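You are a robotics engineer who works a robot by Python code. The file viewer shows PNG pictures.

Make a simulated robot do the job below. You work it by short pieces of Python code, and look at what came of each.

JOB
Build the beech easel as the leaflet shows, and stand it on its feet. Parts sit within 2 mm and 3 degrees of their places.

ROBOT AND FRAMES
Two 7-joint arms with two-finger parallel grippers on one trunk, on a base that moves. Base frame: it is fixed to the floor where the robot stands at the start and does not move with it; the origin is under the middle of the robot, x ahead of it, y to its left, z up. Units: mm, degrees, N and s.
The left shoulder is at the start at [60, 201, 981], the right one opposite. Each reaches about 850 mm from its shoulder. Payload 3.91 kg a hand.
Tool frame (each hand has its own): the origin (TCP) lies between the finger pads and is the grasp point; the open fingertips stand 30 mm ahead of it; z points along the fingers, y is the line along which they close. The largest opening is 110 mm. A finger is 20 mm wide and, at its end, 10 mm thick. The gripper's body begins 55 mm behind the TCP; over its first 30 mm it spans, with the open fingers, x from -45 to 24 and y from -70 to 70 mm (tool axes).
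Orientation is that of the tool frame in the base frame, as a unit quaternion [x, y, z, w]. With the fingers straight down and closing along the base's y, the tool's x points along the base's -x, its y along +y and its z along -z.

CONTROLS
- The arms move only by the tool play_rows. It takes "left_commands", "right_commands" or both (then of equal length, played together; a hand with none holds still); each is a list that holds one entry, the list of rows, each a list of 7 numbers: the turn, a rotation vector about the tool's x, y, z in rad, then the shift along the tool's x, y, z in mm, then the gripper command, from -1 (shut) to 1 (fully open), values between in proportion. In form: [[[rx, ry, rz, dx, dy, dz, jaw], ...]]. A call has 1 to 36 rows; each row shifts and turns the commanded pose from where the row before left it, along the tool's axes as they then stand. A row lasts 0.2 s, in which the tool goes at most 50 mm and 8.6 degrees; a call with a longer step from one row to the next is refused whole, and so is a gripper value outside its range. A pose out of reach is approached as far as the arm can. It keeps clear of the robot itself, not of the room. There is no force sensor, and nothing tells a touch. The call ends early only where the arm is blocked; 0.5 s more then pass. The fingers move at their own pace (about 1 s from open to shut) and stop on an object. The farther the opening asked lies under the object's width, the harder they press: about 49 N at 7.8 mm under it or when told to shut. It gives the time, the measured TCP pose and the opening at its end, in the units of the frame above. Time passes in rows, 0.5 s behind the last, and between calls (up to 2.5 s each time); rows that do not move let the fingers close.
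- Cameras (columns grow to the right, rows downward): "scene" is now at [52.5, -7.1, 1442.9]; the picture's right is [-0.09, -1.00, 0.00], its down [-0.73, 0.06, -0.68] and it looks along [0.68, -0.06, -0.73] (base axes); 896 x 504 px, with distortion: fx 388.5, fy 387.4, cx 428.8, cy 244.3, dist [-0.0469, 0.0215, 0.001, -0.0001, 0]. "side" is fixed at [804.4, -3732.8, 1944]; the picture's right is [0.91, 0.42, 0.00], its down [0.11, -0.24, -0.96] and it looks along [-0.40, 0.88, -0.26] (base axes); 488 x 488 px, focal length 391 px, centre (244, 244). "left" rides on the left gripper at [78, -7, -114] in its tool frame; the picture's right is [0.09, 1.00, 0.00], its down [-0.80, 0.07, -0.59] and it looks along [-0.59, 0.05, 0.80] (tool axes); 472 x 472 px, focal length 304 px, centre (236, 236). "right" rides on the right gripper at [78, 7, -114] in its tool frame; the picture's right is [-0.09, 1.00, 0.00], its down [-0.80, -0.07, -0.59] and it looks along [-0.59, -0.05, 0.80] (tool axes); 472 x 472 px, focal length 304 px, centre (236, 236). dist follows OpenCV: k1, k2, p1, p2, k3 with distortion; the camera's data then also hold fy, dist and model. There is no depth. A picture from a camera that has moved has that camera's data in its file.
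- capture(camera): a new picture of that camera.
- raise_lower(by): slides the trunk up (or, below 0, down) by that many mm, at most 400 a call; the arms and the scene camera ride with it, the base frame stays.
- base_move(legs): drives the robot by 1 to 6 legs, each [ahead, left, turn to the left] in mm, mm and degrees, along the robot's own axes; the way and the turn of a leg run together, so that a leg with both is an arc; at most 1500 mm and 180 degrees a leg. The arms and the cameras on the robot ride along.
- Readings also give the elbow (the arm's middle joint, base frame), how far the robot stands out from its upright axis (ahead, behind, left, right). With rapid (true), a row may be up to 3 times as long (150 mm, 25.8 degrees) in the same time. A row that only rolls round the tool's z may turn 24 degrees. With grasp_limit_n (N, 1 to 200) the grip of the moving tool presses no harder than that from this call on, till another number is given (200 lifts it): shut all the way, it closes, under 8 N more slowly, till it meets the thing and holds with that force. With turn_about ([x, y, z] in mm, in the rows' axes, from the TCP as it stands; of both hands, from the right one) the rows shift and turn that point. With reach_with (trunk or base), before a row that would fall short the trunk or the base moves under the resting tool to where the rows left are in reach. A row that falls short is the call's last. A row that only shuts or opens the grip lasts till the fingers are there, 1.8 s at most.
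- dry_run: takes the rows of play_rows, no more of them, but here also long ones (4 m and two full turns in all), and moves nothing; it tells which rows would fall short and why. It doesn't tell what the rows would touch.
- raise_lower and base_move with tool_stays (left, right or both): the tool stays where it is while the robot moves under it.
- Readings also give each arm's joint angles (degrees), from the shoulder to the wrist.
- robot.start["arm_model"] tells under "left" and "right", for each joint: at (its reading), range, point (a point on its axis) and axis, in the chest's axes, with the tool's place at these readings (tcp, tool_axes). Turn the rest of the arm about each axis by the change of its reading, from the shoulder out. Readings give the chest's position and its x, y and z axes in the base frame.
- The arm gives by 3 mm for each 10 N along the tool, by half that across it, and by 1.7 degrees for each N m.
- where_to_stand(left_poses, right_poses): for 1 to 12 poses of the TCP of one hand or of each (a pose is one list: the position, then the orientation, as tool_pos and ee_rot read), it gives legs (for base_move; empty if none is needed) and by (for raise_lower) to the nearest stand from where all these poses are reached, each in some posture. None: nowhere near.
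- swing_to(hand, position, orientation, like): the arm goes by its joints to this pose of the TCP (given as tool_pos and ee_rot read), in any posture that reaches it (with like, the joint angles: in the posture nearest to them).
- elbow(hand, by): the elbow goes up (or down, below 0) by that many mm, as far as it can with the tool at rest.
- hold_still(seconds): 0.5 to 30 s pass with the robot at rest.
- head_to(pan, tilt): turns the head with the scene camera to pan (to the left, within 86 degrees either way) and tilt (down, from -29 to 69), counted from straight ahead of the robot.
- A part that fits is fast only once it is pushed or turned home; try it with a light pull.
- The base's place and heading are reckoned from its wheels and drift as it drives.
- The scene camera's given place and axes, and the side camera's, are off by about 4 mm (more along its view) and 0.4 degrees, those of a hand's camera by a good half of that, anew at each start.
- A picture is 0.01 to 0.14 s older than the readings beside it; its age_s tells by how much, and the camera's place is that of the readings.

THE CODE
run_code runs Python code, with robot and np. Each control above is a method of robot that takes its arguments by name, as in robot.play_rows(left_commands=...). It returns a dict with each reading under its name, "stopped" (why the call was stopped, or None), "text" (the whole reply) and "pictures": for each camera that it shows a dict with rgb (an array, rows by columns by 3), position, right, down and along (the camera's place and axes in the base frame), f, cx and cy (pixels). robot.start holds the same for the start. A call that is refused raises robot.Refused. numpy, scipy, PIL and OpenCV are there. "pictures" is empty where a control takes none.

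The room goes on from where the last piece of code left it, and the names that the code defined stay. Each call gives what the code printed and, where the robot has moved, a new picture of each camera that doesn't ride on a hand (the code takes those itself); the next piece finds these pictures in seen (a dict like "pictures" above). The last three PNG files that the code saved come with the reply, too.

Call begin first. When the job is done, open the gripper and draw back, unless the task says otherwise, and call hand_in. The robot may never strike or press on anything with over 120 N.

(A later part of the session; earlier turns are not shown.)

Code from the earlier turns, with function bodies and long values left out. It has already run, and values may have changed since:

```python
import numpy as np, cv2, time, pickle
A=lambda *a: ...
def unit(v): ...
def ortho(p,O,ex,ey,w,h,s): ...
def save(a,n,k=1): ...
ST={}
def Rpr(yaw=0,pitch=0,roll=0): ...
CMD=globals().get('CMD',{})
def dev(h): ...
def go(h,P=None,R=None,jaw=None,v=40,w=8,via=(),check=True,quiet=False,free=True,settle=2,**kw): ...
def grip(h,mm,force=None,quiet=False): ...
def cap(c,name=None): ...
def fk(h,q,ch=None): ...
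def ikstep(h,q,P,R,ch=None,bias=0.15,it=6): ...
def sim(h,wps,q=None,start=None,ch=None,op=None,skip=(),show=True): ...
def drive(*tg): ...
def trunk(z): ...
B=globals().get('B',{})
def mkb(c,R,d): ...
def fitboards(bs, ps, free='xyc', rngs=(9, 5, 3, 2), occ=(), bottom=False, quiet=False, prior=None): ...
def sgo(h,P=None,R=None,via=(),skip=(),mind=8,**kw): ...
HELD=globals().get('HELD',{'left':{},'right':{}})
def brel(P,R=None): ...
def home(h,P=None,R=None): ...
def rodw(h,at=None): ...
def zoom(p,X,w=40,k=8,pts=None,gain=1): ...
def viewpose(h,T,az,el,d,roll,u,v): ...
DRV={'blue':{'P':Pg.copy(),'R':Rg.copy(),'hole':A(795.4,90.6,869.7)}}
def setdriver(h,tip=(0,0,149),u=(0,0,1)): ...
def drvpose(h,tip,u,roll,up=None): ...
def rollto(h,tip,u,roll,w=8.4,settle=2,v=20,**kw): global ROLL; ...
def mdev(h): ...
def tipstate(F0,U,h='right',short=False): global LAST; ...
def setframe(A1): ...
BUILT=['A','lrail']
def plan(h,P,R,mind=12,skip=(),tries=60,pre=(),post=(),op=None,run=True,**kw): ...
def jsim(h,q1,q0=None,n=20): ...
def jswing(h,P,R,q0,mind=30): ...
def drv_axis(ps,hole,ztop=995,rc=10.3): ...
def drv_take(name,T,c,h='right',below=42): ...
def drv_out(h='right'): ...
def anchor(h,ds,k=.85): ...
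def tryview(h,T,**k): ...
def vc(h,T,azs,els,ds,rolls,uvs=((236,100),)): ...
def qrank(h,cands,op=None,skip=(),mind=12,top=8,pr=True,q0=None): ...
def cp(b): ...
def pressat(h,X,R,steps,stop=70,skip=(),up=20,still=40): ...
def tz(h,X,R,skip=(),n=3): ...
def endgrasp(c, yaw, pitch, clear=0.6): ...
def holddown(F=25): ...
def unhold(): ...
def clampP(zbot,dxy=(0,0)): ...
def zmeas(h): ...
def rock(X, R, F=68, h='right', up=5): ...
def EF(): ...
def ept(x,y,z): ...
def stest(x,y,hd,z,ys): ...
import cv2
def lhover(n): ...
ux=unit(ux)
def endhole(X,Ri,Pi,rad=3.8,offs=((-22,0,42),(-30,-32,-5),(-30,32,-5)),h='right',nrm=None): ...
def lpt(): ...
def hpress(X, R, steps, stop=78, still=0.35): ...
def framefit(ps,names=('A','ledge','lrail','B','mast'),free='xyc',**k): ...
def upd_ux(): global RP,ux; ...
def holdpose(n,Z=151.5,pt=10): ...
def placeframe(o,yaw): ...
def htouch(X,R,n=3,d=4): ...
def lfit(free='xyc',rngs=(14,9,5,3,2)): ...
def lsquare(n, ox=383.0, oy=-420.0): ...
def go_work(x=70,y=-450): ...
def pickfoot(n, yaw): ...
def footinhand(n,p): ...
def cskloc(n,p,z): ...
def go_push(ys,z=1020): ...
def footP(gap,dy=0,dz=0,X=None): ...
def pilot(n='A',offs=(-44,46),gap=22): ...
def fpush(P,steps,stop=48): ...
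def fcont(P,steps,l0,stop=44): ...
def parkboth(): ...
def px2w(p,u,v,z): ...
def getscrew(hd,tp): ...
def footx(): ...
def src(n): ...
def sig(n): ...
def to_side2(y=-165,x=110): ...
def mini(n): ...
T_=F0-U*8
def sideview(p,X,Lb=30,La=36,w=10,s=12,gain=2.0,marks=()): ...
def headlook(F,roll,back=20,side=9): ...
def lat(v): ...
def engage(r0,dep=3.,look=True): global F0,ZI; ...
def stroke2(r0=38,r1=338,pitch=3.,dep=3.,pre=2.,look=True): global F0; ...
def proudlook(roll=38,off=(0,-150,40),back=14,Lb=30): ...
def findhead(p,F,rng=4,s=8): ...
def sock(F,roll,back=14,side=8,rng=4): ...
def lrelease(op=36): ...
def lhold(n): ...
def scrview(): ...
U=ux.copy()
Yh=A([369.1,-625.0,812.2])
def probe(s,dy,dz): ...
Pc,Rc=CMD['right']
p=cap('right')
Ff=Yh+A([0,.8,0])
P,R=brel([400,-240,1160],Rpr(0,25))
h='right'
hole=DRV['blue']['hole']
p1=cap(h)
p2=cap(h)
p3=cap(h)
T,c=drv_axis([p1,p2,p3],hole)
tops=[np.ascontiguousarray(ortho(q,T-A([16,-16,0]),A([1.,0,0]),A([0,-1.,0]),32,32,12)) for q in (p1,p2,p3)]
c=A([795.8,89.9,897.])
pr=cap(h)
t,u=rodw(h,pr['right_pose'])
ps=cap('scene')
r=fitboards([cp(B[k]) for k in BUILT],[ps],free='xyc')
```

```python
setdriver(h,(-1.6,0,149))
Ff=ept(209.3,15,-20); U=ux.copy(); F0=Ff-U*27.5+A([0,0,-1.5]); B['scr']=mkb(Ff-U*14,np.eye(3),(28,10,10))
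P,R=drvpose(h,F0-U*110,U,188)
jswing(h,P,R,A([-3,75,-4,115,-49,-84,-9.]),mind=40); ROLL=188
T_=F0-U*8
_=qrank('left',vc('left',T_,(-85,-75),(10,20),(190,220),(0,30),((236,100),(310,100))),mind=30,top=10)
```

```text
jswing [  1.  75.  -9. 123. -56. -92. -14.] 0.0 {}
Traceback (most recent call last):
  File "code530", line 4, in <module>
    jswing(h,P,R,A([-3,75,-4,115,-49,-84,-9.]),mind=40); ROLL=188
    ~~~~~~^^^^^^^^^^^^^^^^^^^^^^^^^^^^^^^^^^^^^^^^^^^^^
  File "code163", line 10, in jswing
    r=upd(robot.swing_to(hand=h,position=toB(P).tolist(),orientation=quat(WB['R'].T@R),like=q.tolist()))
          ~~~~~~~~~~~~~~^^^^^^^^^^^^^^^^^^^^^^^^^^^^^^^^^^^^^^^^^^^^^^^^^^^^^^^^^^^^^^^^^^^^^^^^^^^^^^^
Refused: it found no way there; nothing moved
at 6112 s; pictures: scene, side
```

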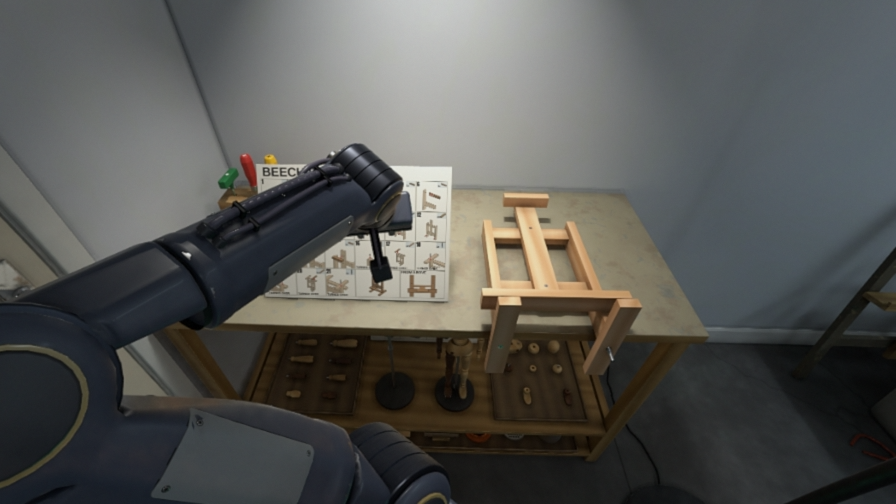

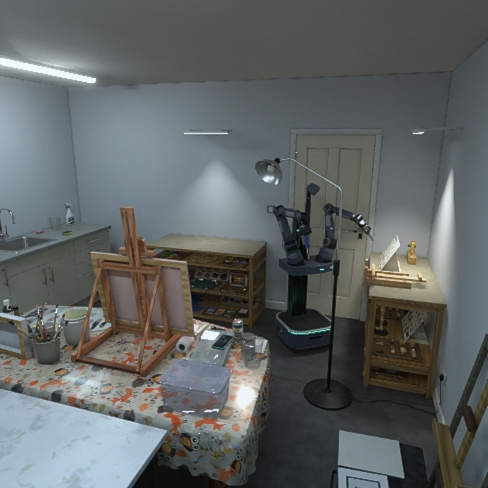

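```python
def swing2(h,P,R,q0,n=2,mind=40):
    qa=A(ST[h+'_joint angles']); qb,e,_=ikstep(h,A(q0),P,R,it=60,bias=0); assert e<1
    print(jsim(h,qb))
    for i in range(1,n):
        q=qa+(qb-qa)*i/n; o=fk(h,q); print(q.round(0),o[0].round(0)); jswing(h,o[0],o[1],q,mind=mind)
    jswing(h,P,R,qb,mind=mind)
swing2(h,P,R,[-3,75,-4,115,-49,-84,-9.],3); ROLL=188
T_=F0-U*8
_=qrank('left',vc('left',T_,(-85,-75),(10,20),(190,220),(0,30),((236,100),(310,100))),mind=30,top=10)
```

```text
{}
[ 10.  19.  14. 108. -33.  14.   4.] [  26. -845. 1002.]
jswing [ 10.  19.  14. 108. -33.  14.   4.] 0.0 {}
None [8.0, 19.0, 12.4, 108.5, -32.5, 13.6, 4.2] 27.2
[  6.  47.   2. 116. -44. -39.  -5.] [ 107. -769.  862.]
jswing [  6.  47.   2. 116. -44. -39.  -5.] 0.0 {}
None [5.8, 47.0, 2.9, 116.2, -43.4, -38.7, -6.3] 27.1
jswing [  1.  76.  -9. 123. -56. -92. -14.] 0.0 {}
None [3.1, 75.1, -7.9, 123.4, -56.6, -90.7, -15.7] 27.1
(-75, 10, 190, 30, 236, 100) 32 {'f2': (32, 'hand'), 'f1': (47, 'hand'), 'scr': (48, 'hand')} [6, 42, -9, 131, -24, -60, -43]
(-75, 10, 190, 30, 310, 100) 32 {'drvs': (32, 'hand'), 'scr': (47, 'hand'), 'f1': (51, 'hand')} [15, 40, -2, 129, -40, -47, -38]
(-75, 10, 220, 30, 236, 100) 46 {'f1': (46, 'hand'), 'f2': (53, 'hand'), 'drvs': (68, 'hand')} [9, 40, -10, 136, -28, -63, -44]
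(-75, 10, 220, 30, 310, 100) 45 {'f1': (45, 'hand'), 'drvs': (53, 'hand'), 'scr': (69, 'hand')} [20, 37, 0, 134, -43, -49, -40]
(-75, 20, 190, 30, 310, 100) 36 {'drvs': (36, 'hand'), 'scr': (47, 'hand'), 'f2': (53, 'hand')} [11, 34, 1, 126, -38, -29, -32]
(-75, 20, 220, 30, 236, 100) 44 {'f2': (44, 'hand'), 'f1': (48, 'hand'), 'B': (70, 'hand')} [-4, 32, -17, 133, -23, -43, -39]
(-75, 20, 220, 30, 310, 100) 48 {'f1': (48, 'hand'), 'drvs': (56, 'hand'), 'f2': (68, 'hand')} [18, 30, 6, 130, -39, -28, -35]
7 of 32
at 6120 s; pictures: scene, side
```

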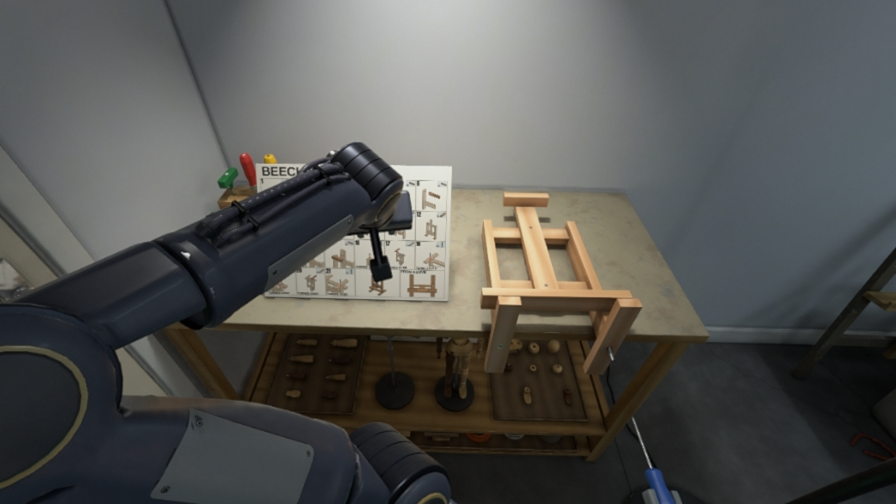

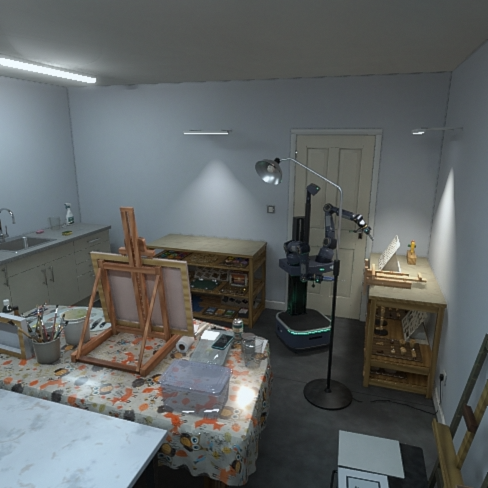

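```python
P,R=viewpose('left',T_,-75,10,220,30,310,100); _=plan('left',P,R,mind=28)
print(sim(h,[drvpose(h,F0-U*15,U,r_) for r_ in (188,128,68,0,68,128,188,248,308,338)],show=False)[2])
rollto(h,F0-U*40,U,188); anchor(h,[mdev(h)],.7); rollto(h,F0-U*15,U,188,v=8)
SV=[];ims=[]
for r_ in (188,278,98,8):
    rollto(h,F0-U*15,U,r_); pl=cap('left'); t,u=rodw(h,pl['right_pose']); SV.append(pl); print(tipstate(F0,U),ST['right_opening'])
    ims.append(sideview(pl,F0,Lb=45,La=32,gain=1.2,marks=[t,t-u*25,F0,Ff]))
save(np.vstack(ims),'z.png'); pr=cap(h); t,u=rodw(h,pr['right_pose']); save(zoom(pr,F0,30,10,pts=[t,F0,Ff],gain=1.5),'r.png')
```

```text
plan left try 1 {}
{'f2': (43, 'held'), 'scr': (14, 'held'), 'ohand': (32, 'held')}
[r188 c-15.0 w-14.7 lat[-0.   1.6 -1.1] tw-0.13] 27.0
[r278 c-15.0 w-15.9 lat[-0.   1.3 -0.9] tw-0.14] 27.0
[r98 c-15.0 w-16.3 lat[-0.   2.1 -2.3] tw-0.19] 26.9
[r8 c-15.0 w-15.1 lat[-0.   1.8 -1.5] tw-0.33] 26.9
at 6140 s; pictures: scene, side, z.png, r.png
```

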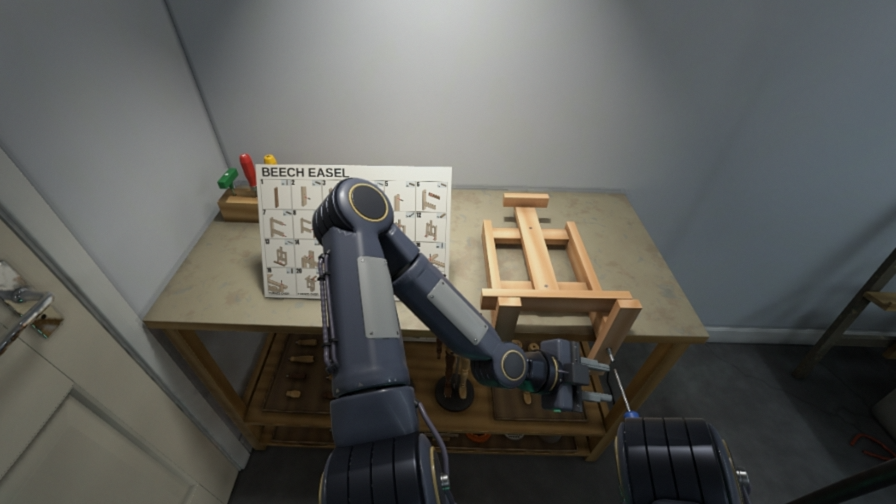

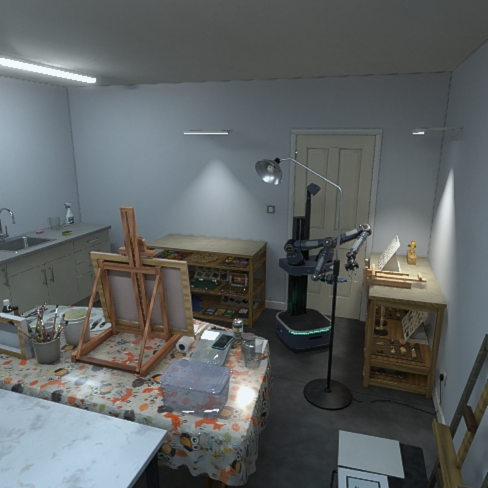

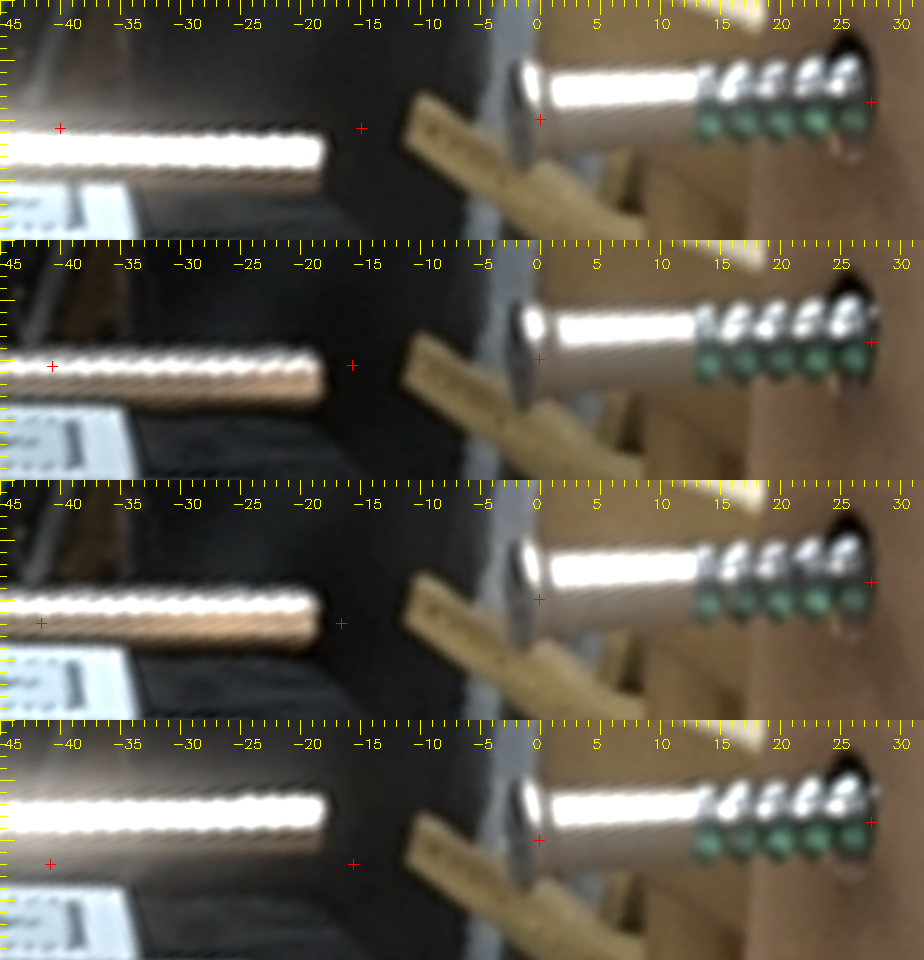

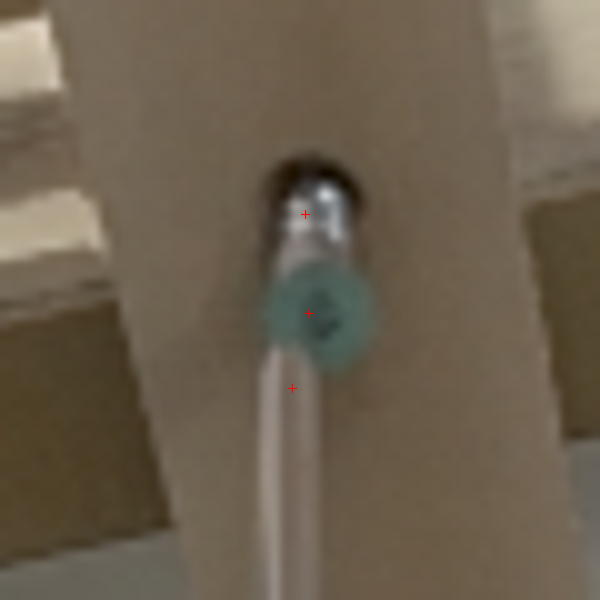

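```python
rollto(h,F0-U*45,U,38)
setdriver(h,(1.1,-0.3,147.8))
Pl,Rl=CMD['left']; sgo('left',Pl+A([-50,30,70]),Rl,quiet=True)
r=lhover('B'); setframe(r[0]); upd_ux(); grip('left',38,quiet=True); lhold('B')
Ff=ept(209.3,15,-20); U=ux.copy(); F0=Ff-U*27.5+A([0,-1,-1.2])
rollto(h,F0-U*25,U,38); ds=[mdev(h)]; rollto(h,F0-U*20,U,38); ds.append(mdev(h)); anchor(h,ds)
a=[sock(F0,128),sock(F0,38)]
save(np.hstack([x[2] for x in a]),'r.png'); print(F0,[x[1].round(2) for x in a])
```

```text
plan left try 1 {}
fit xyc [ 0.7  -0.83  0.06] n 262 inl 0.97 c [ 559.3 -405.   827.6] d [339.4  56.   20. ] ax [1.    0.002 0.   ]
left at [ 540.6 -623.2  843.2] err [-0.6  1.1  0.6] rot [ 0.   0.1 -0.1] open 37.7 elb [ 231. -486. 1112.] 
left opening 19.6 dev [0.4 0.4 0.8] [ 0.4  0.1 -0.1]
sock 128 [ 342.22 -624.5   812.15] 0.152 meas-cmd [-0.44  0.27  0.18]
sock 38 [ 342.22 -624.25  810.52] 0.206 meas-cmd [ 0.72 -0.06 -0.5 ]
[ 342.221 -625.627  811.4  ] [array([ 342.22, -624.77,  811.97]), array([ 342.22, -624.19,  811.03])]
at 6161 s; pictures: scene, side, o.png, r.png
```

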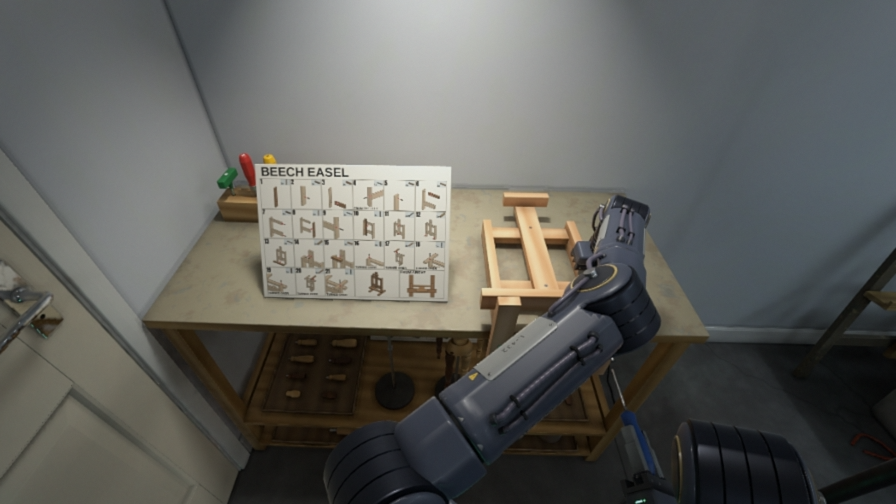

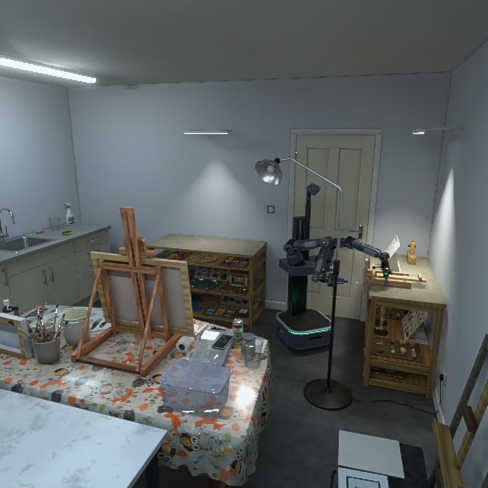

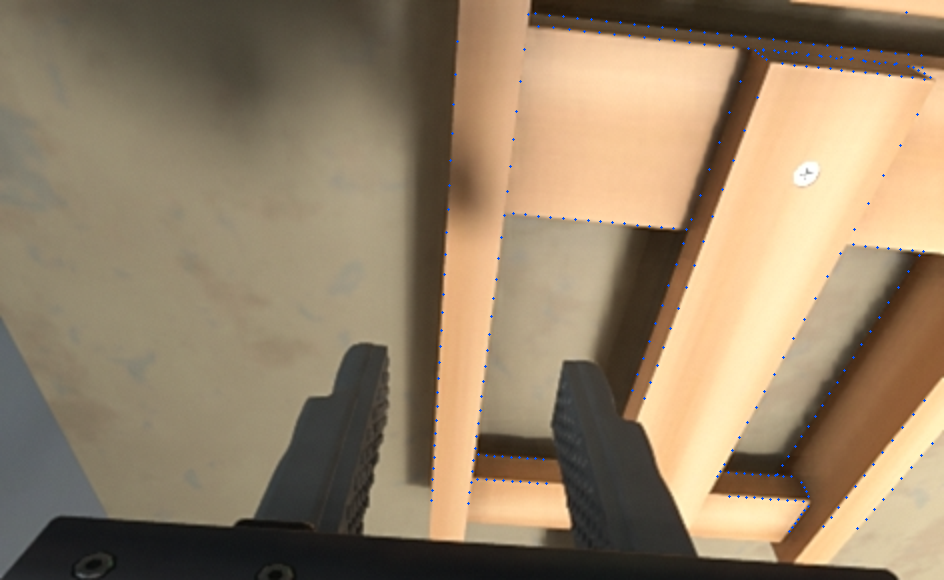

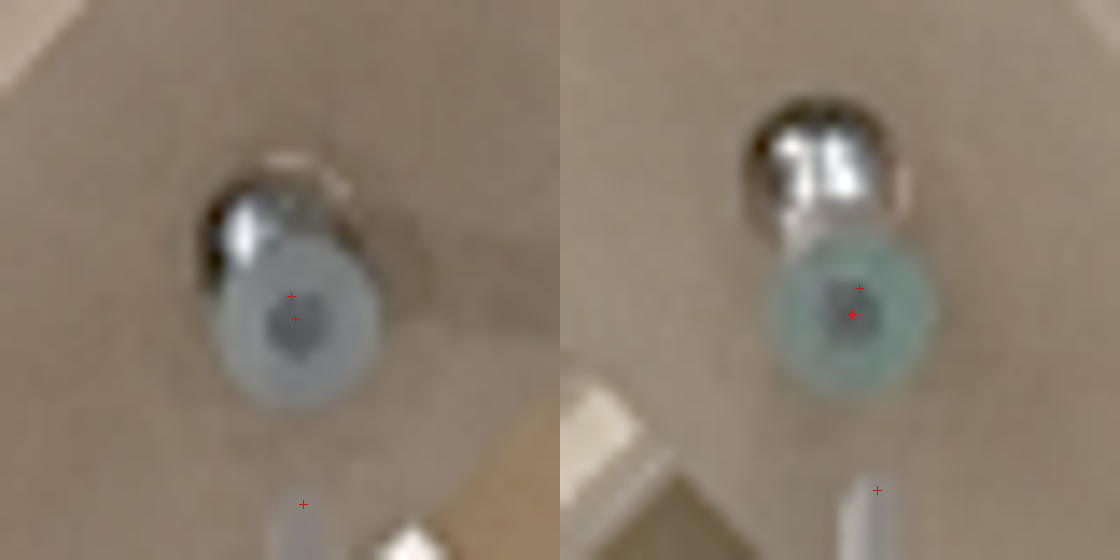

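```python
F0=A([342.2,-624.6,811.6])
rollto(h,F0-U*7,U,38); rollto(h,F0-U*4,U,38,v=2); print(tipstate(F0,U))
for s in (-2,0,2,3.5):
    rollto(h,F0+U*s,U,38,v=1.5); print(tipstate(F0,U),dev('left')[0])
pr=cap(h); t,u=rodw(h,pr['right_pose']); ims=[zoom(pr,F0,24,14,pts=[t,F0,Ff],gain=2)]
for r_ in (53,68,83,98):
    rollto(h,F0+U*4.5,U,r_,w=4,v=1.5); print(tipstate(F0,U),dev('left')[0])
pr=cap(h); t,u=rodw(h,pr['right_pose']); ims.append(zoom(pr,F0,24,14,pts=[t,F0,Ff],gain=2))
save(np.hstack(ims),'r.png')
```

```text
[r38 c-4.0 w-4.4 lat[ 0.  -0.  -1.8] tw0.38]
[r38 c-2.0 w-2.9 lat[-0.   0.3 -1.4] tw0.35] [0.5 0.3 0.8]
[r38 c-0.0 w0.2 lat[ 0.  -0.  -1.7] tw0.27] [0.5 0.3 0.8]
[r38 c2.0 w1.1 lat[ 0.  -0.6 -0.4] tw0.34] [0.6 0.2 0.8]
[r38 c3.5 w3.0 lat[-0.   0.6 -0.7] tw0.37] [0.6 0.2 0.8]
[r53 c4.5 w3.7 lat[-0.   0.6  0.5] tw-0.03] [0.6 0.2 0.9]
[r68 c4.5 w3.9 lat[-0.   0.8  0.5] tw-0.21] [0.7 0.2 0.9]
[r83 c4.5 w3.7 lat[ 0.  -0.2 -0.1] tw-0.18] [0.7 0.2 0.9]
[r98 c4.5 w4.6 lat[-0.   1.1  0.7] tw-0.42] [0.7 0.2 0.9]
at 6172 s; pictures: scene, side, r.png
```

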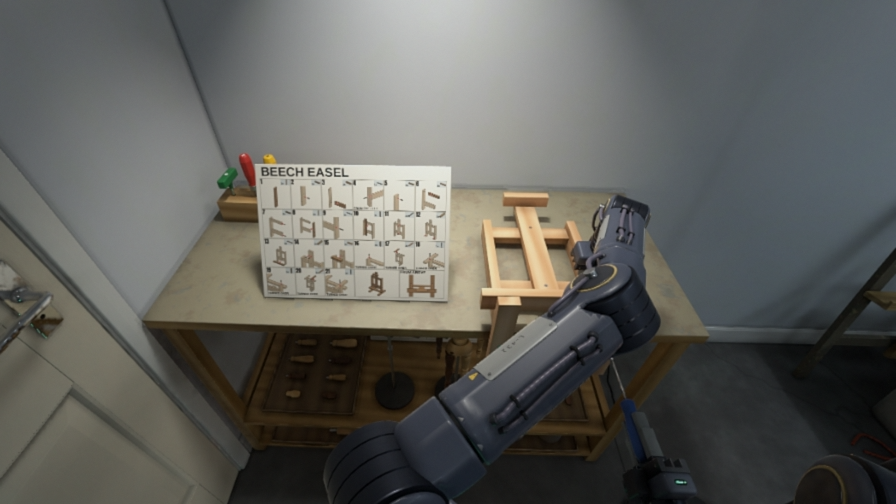

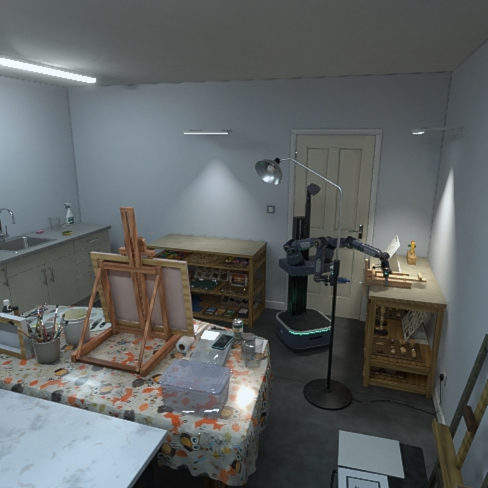

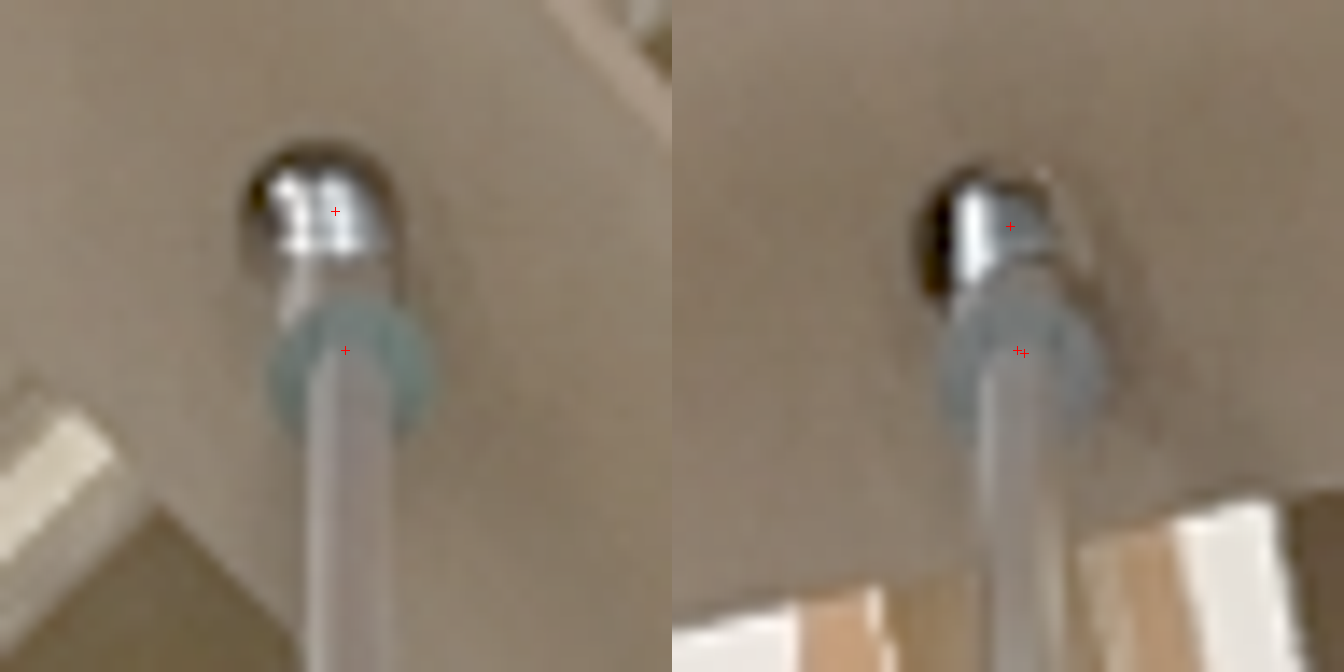

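```python
F0=F0+A([0,.6,1.4])
rollto(h,F0+U*5.5,U,98,v=1); print(tipstate(F0,U),dev('left')[0])
for r_ in (158,218,278,338):
    rollto(h,F0+U*(6.5+(r_-98)/120),U,r_,w=6,v=1.5); print(tipstate(F0,U),dev('left')[0],ST['right_opening'])
wend=LAST['s']; tw=LAST['tw']
F0=F0+U*(wend-3.5)
rollto(h,F0+U*3,U,336+tw,v=2,settle=1); rollto(h,F0-U*6,U,336+tw,v=2.5,settle=1); print(tipstate(F0,U),'proud',(Ff-F0)@U)
for i in range(2):
    if not stroke2(): break
save(ZI,'r.png')
```

```text
[r98 c5.5 w4.2 lat[ 0.  -0.2 -0.3] tw-0.11] [0.8 0.2 0.9]
[r158 c7.0 w4.6 lat[-0.   0.3 -1.3] tw-0.28] [0.3 0.4 0.8] 26.8
[r218 c7.5 w5.9 lat[-0.   0.1 -0.1] tw-0.19] [0.6 0.4 0.8] 26.7
[r278 c8.0 w5.5 lat[-0.   1.2 -0.8] tw-0.06] [0.7 0.4 0.8] 26.7
[r338 c8.5 w7.0 lat[-0.   0.3 -0.1] tw-0.47] [0.8 0.4 0.8] 26.7
[r335 c-6.0 w-3.7 lat[-0.   1.5 -1.2] tw0.06] proud 23.970640401218596
sock 38 [ 345.75 -622.49  812.12] 0.184 meas-cmd [ 1.53  1.23 -0.68]
NOT ENGAGED
  [r38 c2.8 w-0.3 lat[ 0.  -0.2 -0.1] tw0.20]
  [r46 c2.8 w0.3 lat[-0.   0.4 -1.1] tw0.21]
  [r30 c2.8 w0.4 lat[-0.   0.6 -0.5] tw0.52]
  [r38 c2.8 w0.0 lat[ 0.  -0.2 -1.1] tw0.23]
  [r38 c2.8 w-0.0 lat[-0.   0.6 -0.5] tw0.30]
  [r38 c2.8 w0.5 lat[-0.   0.5 -0.8] tw0.26]
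  [r38 c2.8 w0.2 lat[-0.   0.  -1.1] tw0.23]
  [r58 c2.8 w-0.1 lat[-0.   0.2 -1.1] tw0.17]
  [r78 c2.8 w0.3 lat[ 0.  -0.4 -1.5] tw0.39]
at 6205 s; pictures: scene, side, r.png
```

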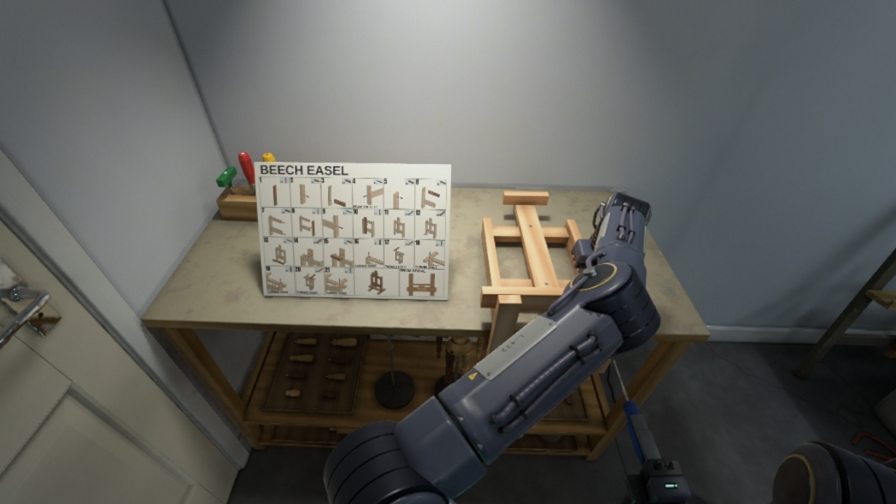

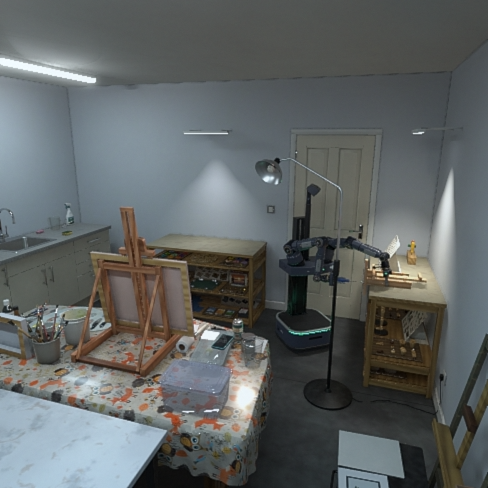

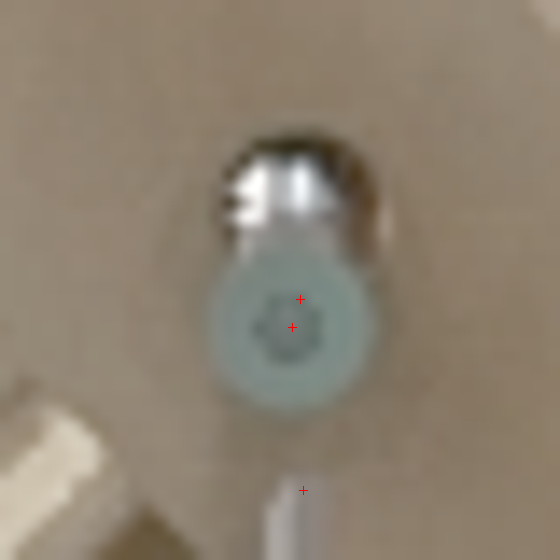

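```python
setdriver(h,(0.4,-0.55,147.8))
rollto(h,F0-U*12,U,38); ds=[mdev(h)]; rollto(h,F0-U*10,U,38); ds.append(mdev(h)); print(anchor(h,ds))
X,Xc,z1=sock(F0,38,12,7); F0=F0+lat(Xc-F0)
rollto(h,F0-U*5,U,38); rollto(h,F0-U*1.5,U,38,v=2); print(tipstate(F0,U))
pr=cap(h); t,u=rodw(h,pr['right_pose']); z2=zoom(pr,F0,20,14,pts=[t,F0],gain=2)
save(np.hstack([z1,z2]),'r.png')
```

```text
[ 0.64 -0.09 -0.11  0.09  0.01  0.05]
sock 38 [ 345.75 -623.6   812.56] 0.183 meas-cmd [-0.08  0.38 -0.45]
[r38 c-1.5 w-1.6 lat[-0.   1.1  0.2] tw0.30]
at 6210 s; pictures: scene, side, r.png
```

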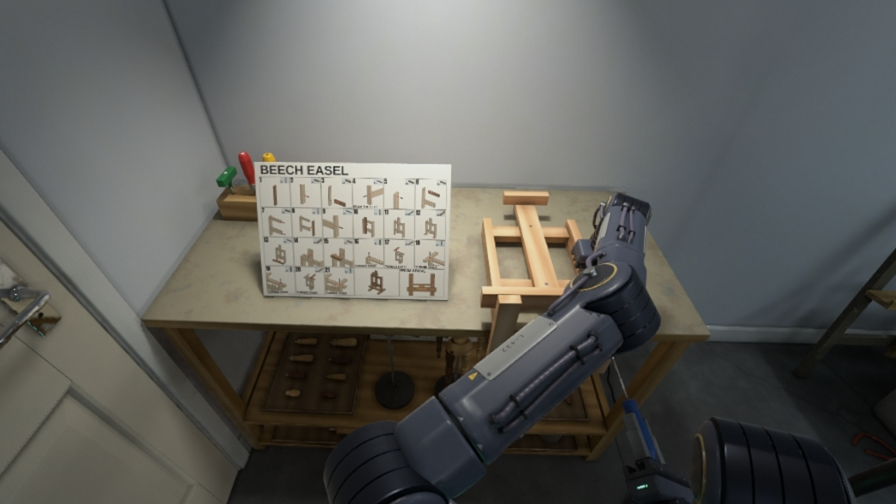

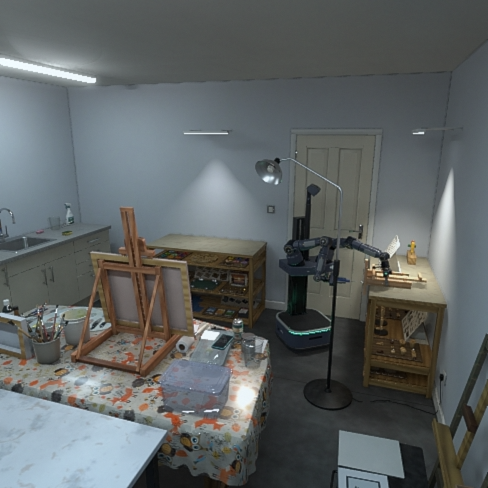

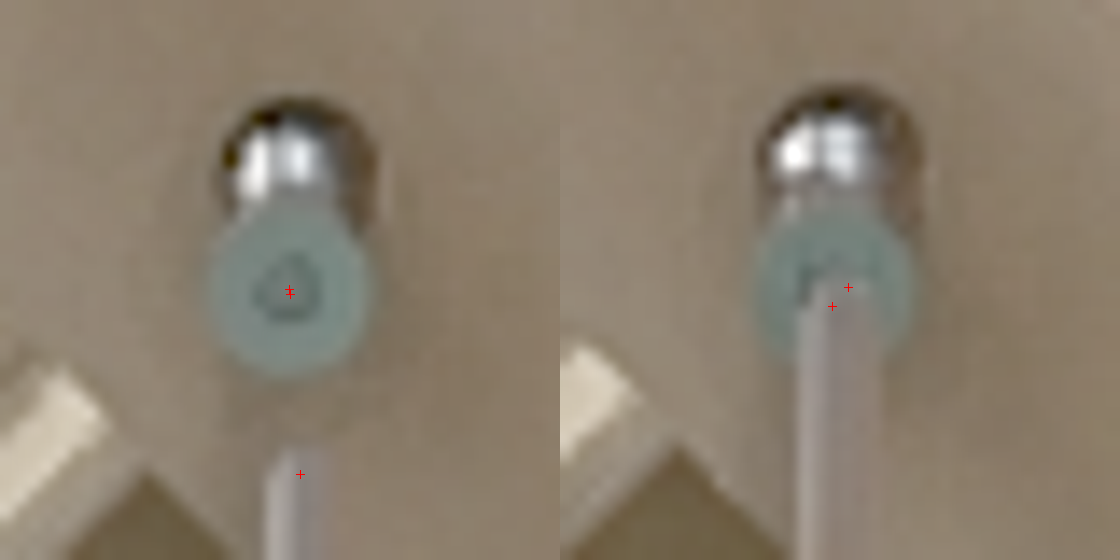

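```python
Rt=CMD[h][1]; F0=F0+Rt[:,0]*.6-Rt[:,1]*.3
ok=stroke2(look=False)
X,Xc,z1=sock(F0,38,12,7); print(lat(Xc-F0)@CMD[h][1]); save(z1,'r.png')
```

```text
[r38 c2.8 w4.3 lat[-0.  1.  1.] tw0.17] [r78 c5.3 w3.6 lat[ 0.  -0.3  0.5] tw0.05] [r338 c7.5 w6.5 lat[-0.   1.  -0.5] tw-0.33] | depth 4.0 proud 21.5 open 26.7 [ 1.1  0.1 -0.3] 1019.2
sock 38 [ 348.25 -622.74  811.79] 0.186 meas-cmd [ 0.17  0.03 -0.51]
[-1.903 -0.223  0.   ]
at 6231 s; pictures: scene, side, r.png
```

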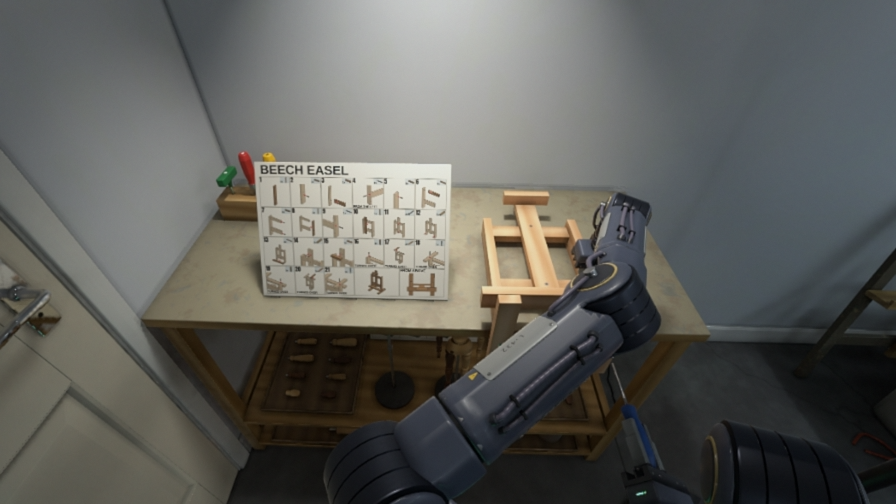

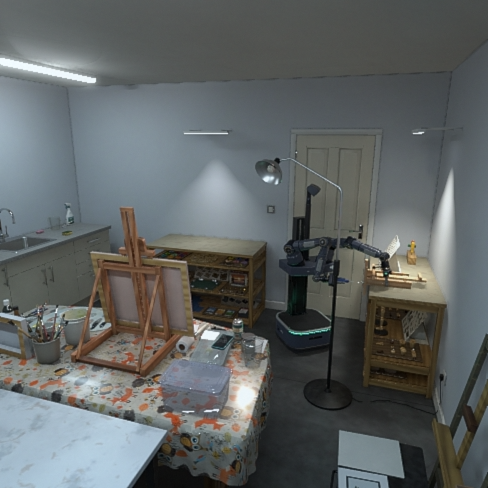

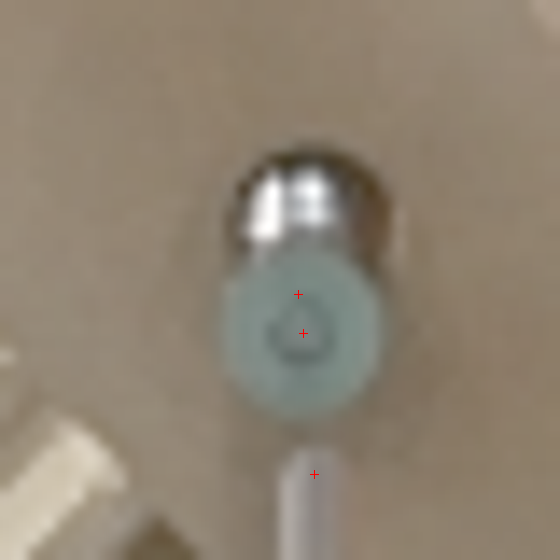

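```python
def engage(r0,dep=3.,look=True):
    global F0,ZI
    if look:
        X,Xc,ZI=sock(F0,r0,back=12,side=7,rng=3.5); d=lat(Xc-F0); assert np.linalg.norm(d)<4,d; F0=F0+d
    rollto(h,F0-U*5,U,r0); m=mdev(h); ax=m[:3]@U
    rollto(h,F0-U*(2+max(0,ax-.7)),U,r0,v=2)
    pr=cap(h); t,u=rodw(h,pr['right_pose']); X,sc=findhead(pr,F0,2.5); d=lat(X-t)
    ZI=np.hstack([ZI[:,:560],zoom(pr,F0,20,14,pts=[t,X],gain=2)])
    o=['fix%s'%(d@CMD[h][1]).round(1)[:2]]
    if np.linalg.norm(d)<2.2: F0=F0+d; rollto(h,F0-U*(1.8+max(0,ax-.7)),U,r0,v=2,settle=1)
    def inq(tip,ro):
        rollto(h,tip,U,ro,v=2,w=4); o.append(tipstate(F0,U)); return LAST['s']
    if inq(F0+U*2.8,r0)>1.5: return True,o
    for dr,dy,dz in ((8,0,0),(-8,0,0),(0,1.2,0),(0,0,1.2),(0,-1.2,0),(0,0,-1.2),(20,0,0),(40,0,0)):
        if inq(F0+U*2.8+A([0,dy,dz]),r0+dr)>1.6: return True,o
    rollto(h,F0-U*6,U,ROLL,v=2); return False,o
for i in range(4):
    if not stroke2(): break
save(ZI,'z.png')
pr,a1,a2=proudlook(off=(0,-170,-40),back=16); save(a1,'r.png'); print(dev('left'),(Ff-F0)@U)
```

```text
sock 38 [ 348.25 -622.74  811.67] 0.182 meas-cmd [ 0.18  0.08 -0.49]
fix[0.5 0.2] [r38 c2.8 w2.7 lat[-0.   0.1  1.7] tw-0.05] [r78 c5.3 w2.9 lat[-0.   0.4  2.1] tw-0.26] [r338 c7.5 w5.8 lat[ 0.  -0.1  1. ] tw-0.39] | depth 3.3 proud 19.0 open 26.6 [ 0.6 -0.3  0.4] 1022.0
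sock 38 [ 350.75 -622.8   813.15] 0.185 meas-cmd [ 0.06 -0.86  0.81]
fix[ 0.4 -0.1] [r38 c2.8 w2.3 lat[ 0.  -1.3  0.4] tw0.33] [r78 c5.3 w2.9 lat[ 0.  -0.9  0.6] tw-0.63] [r338 c7.5 w5.9 lat[ 0.  -1.4 -0.5] tw-0.52] | depth 3.4 proud 16.5 open 26.6 [1.7 0.  0.6] 1026.1
sock 38 [ 353.25 -622.32  813.59] 0.188 meas-cmd [ 0.09 -0.95 -0.01]
fix[0.  0.6] [r38 c2.8 w2.6 lat[ 0.  -1.5  0.3] tw-0.05] [r78 c5.3 w3.6 lat[ 0.  -1.   0.4] tw-0.74] [r338 c7.5 w6.4 lat[ 0.  -1.2 -0.8] tw-0.87] | depth 3.9 proud 14.0 open 26.6 [ 2.3  0.9 -0.4] 1026.0
sock 38 [ 355.75 -622.99  812.76] 0.185 meas-cmd [ 0.29 -2.5  -0.27]
fix[-0.1 -0.2] [r38 c2.8 w2.4 lat[ 0.  -3.1  0.2] tw0.26] [r78 c5.3 w3.4 lat[ 0.  -2.5  0.6] tw-0.59] [r338 c7.5 w5.2 lat[ 0.  -2.5 -0.6] tw-0.68] | depth 2.7 proud 11.5 open 26.6 [1.6 0.  0.4] 1027.9
(array([ 1. , -0.1,  0.3]), array([ 0.5,  0. , -0.2])) 11.470640401218636
at 6324 s; pictures: scene, side, z.png, r.png
```

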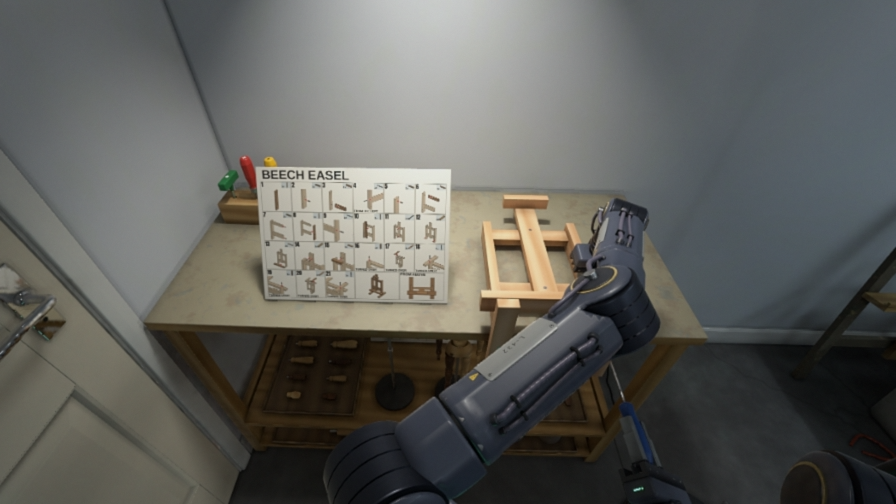

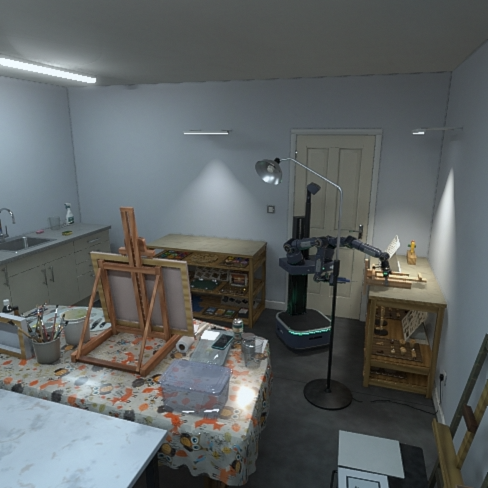

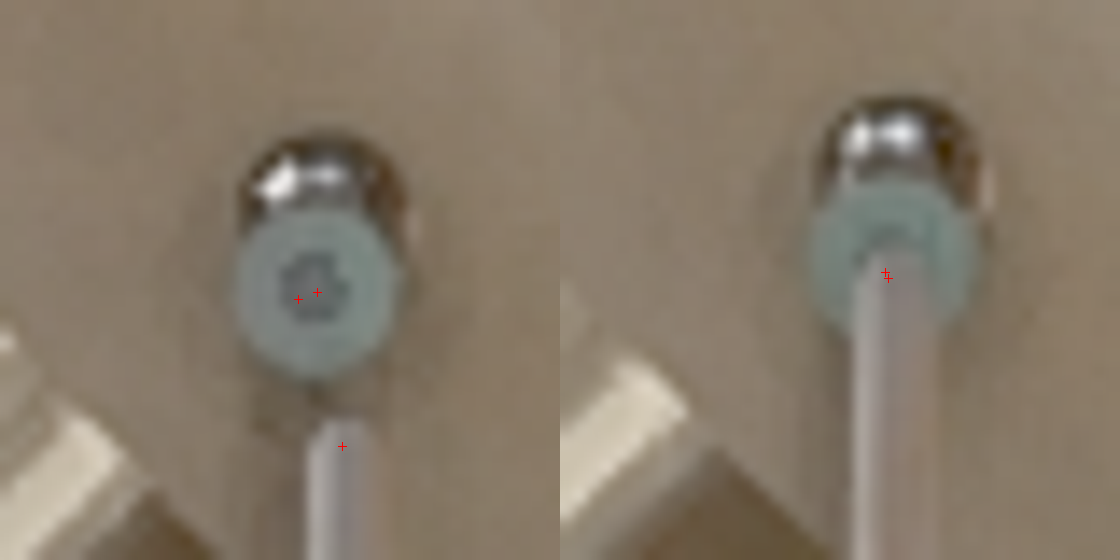

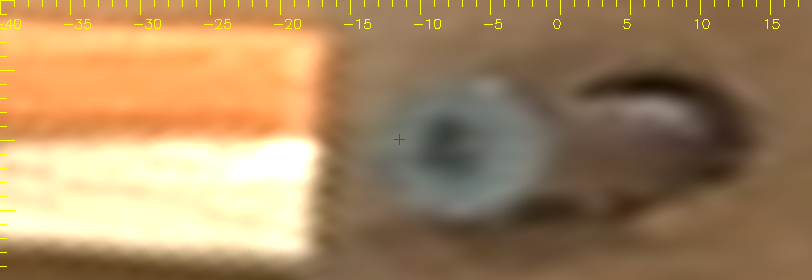

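```python
Ff=Ff+U*1.7
def reanchor():
    global F0
    rollto(h,F0-U*14,U,38); ds=[mdev(h)]; rollto(h,F0-U*12,U,38); ds.append(mdev(h)); a_=anchor(h,ds); F0=F0+lat(A(a_[:3])); return a_
for i in range(4):
    if i%2==0: print(reanchor())
    if not stroke2(): break
pr,a1,a2=proudlook(off=(0,-170,-40),back=16); save(a1,'r.png'); print(dev('left'),(Ff-F0)@U)
```

```text
[ 1.49 -0.62 -0.48  0.12 -0.05  0.03]
sock 38 [ 358.25 -622.16  812.69] 0.196 meas-cmd [-0.3  -1.29 -0.5 ]
NOT ENGAGED
  fix[0.2 0.9]
  [r38 c2.8 w-0.1 lat[ 0.  -2.1 -0.2] tw0.29]
  [r46 c2.8 w0.7 lat[ 0.  -2.2 -0.9] tw0.44]
  [r30 c2.8 w-0.2 lat[ 0.  -2.2  0.2] tw0.50]
  [r38 c2.8 w-0.5 lat[ 0.  -1.6 -0.1] tw0.39]
  [r38 c2.8 w-0.1 lat[ 0.  -2.6 -1.1] tw0.23]
  [r38 c2.8 w-0.3 lat[ 0.  -2.2 -1.1] tw0.34]
  [r38 c2.8 w0.1 lat[ 0.  -1.5 -1.3] tw0.21]
  [r58 c2.8 w-0.0 lat[ 0.  -2.4 -1.7] tw0.43]
  [r78 c2.8 w-0.2 lat[ 0.  -1.5 -1.9] tw0.21]
(array([ 1.4, -0.1,  0.4]), array([ 0.5,  0. , -0.1])) 13.17064040121863
at 6347 s; pictures: scene, side, r.png
```

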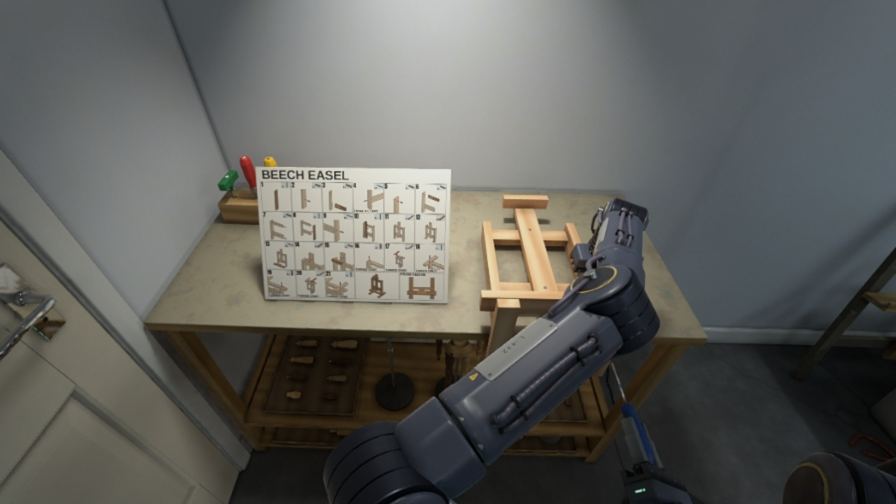

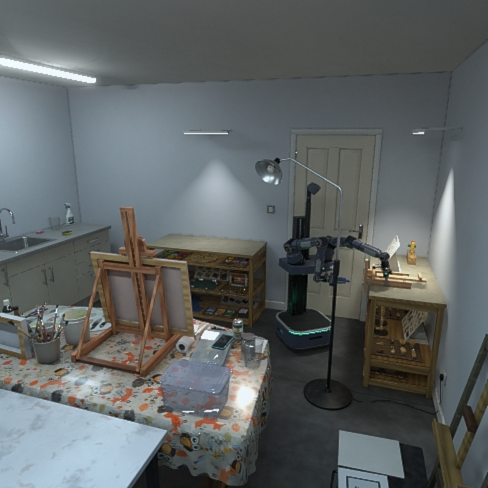

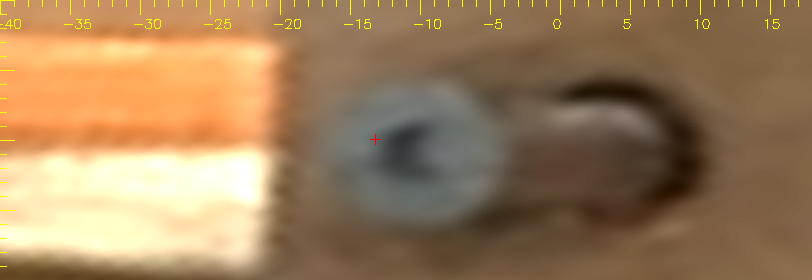

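```python
def findhead2(p,F,Rt,rng=2.5,s=8):
    ex=unit(lat(Rt[:,1])); ey=-unit(lat(Rt[:,0])); W=rng+8
    a=ortho(p,F-ex*W-ey*W,ex,ey,2*W,2*W,s).astype(np.float32)
    g=(a[...,1]+a[...,2]-2*a[...,0])/(a.sum(2)+30)
    yy,xx=np.mgrid[-7*s:7*s+1,-7*s:7*s+1]; rr=np.hypot(xx,yy)/s; ok=~((yy>0)&(np.abs(xx)<3.4*s))
    k1=((rr<4.8)&(rr>3.6)&ok).astype(np.float32); k2=((rr>5.2)&(rr<6.4)&ok).astype(np.float32)
    sc=cv2.filter2D(g,-1,k1/k1.sum()-k2/k2.sum()); c=int(W*s); m=int(rng*s)
    w=sc[c-m:c+m+1,c-m:c+m+1]; j,i=np.unravel_index(w.argmax(),w.shape)
    return F+ex*(i-m)/s+ey*(j-m)/s,float(w.max())
def engage(r0,dep=3.,look=True):
    global F0,ZI
    if look:
        X,Xc,ZI=sock(F0,r0,back=12,side=7,rng=3.5); d=lat(Xc-F0); assert np.linalg.norm(d)<4,d; F0=F0+d
    rollto(h,F0-U*5,U,r0); m=mdev(h); bk=2+max(0,m[:3]@U-.7); o=[]
    for tr in range(4):
        rollto(h,F0-U*bk,U,r0,v=2)
        pr=cap(h); t,u=rodw(h,pr['right_pose']); X,sc=findhead2(pr,F0+lat(t-F0),CMD[h][1]); d=lat(X-t)
        ZI=np.hstack([ZI[:,:560],zoom(pr,F0,20,14,pts=[t,X],gain=2)])
        o.append('fix%s'%(d@CMD[h][1]).round(1)[:2])
        if np.linalg.norm(d)<2.4: F0=F0+d*.85; rollto(h,F0-U*(bk-.2),U,r0,v=2,settle=1)
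        for dr in ((0,8,-8) if tr<2 else (0,12,25,40)):
            rollto(h,F0+U*2.8,U,r0+dr,v=2,w=4); o.append(tipstate(F0,U))
            if LAST['s']>1.5: return True,o
        rollto(h,F0-U*(bk+1.5),U,ROLL,v=2)
    rollto(h,F0-U*6,U,ROLL,v=2); return False,o
for i in range(2):
    if not stroke2(): break
save(ZI,'z.png')
```

```text
sock 38 [ 358.25 -622.44  812.85] 0.196 meas-cmd [ 0.36 -1.42 -0.66]
fix[0.1 0.4] [r38 c2.8 w1.7 lat[ 0.  -1.4 -0.7] tw0.45] [r78 c5.3 w2.5 lat[ 0.  -2.  -0.5] tw-0.58] [r338 c7.5 w4.7 lat[ 0.  -2.1 -0.1] tw-0.83] | depth 2.2 proud 10.7 open 26.6 [ 1.7 -0.1  0.4] 1028.5
sock 38 [ 360.75 -622.2   812.65] 0.209 meas-cmd [ 0.18 -2.21 -1.52]
fix[-0.1  0.1] [r38 c2.8 w1.2 lat[ 0.  -3.  -1.3] tw0.21] [r46 c2.8 w1.9 lat[ 0.  -2.9 -0.3] tw-0.80] [r86 c5.4 w2.2 lat[ 0.  -2.5 -1.1] tw-0.87] [r338 c7.5 w5.2 lat[ 0.  -2.7 -0.8] tw-0.96] | depth 2.7 proud 8.2 open 26.6 [ 1.7 -0.1  0.4] 1027.6
at 6384 s; pictures: scene, side, z.png
```

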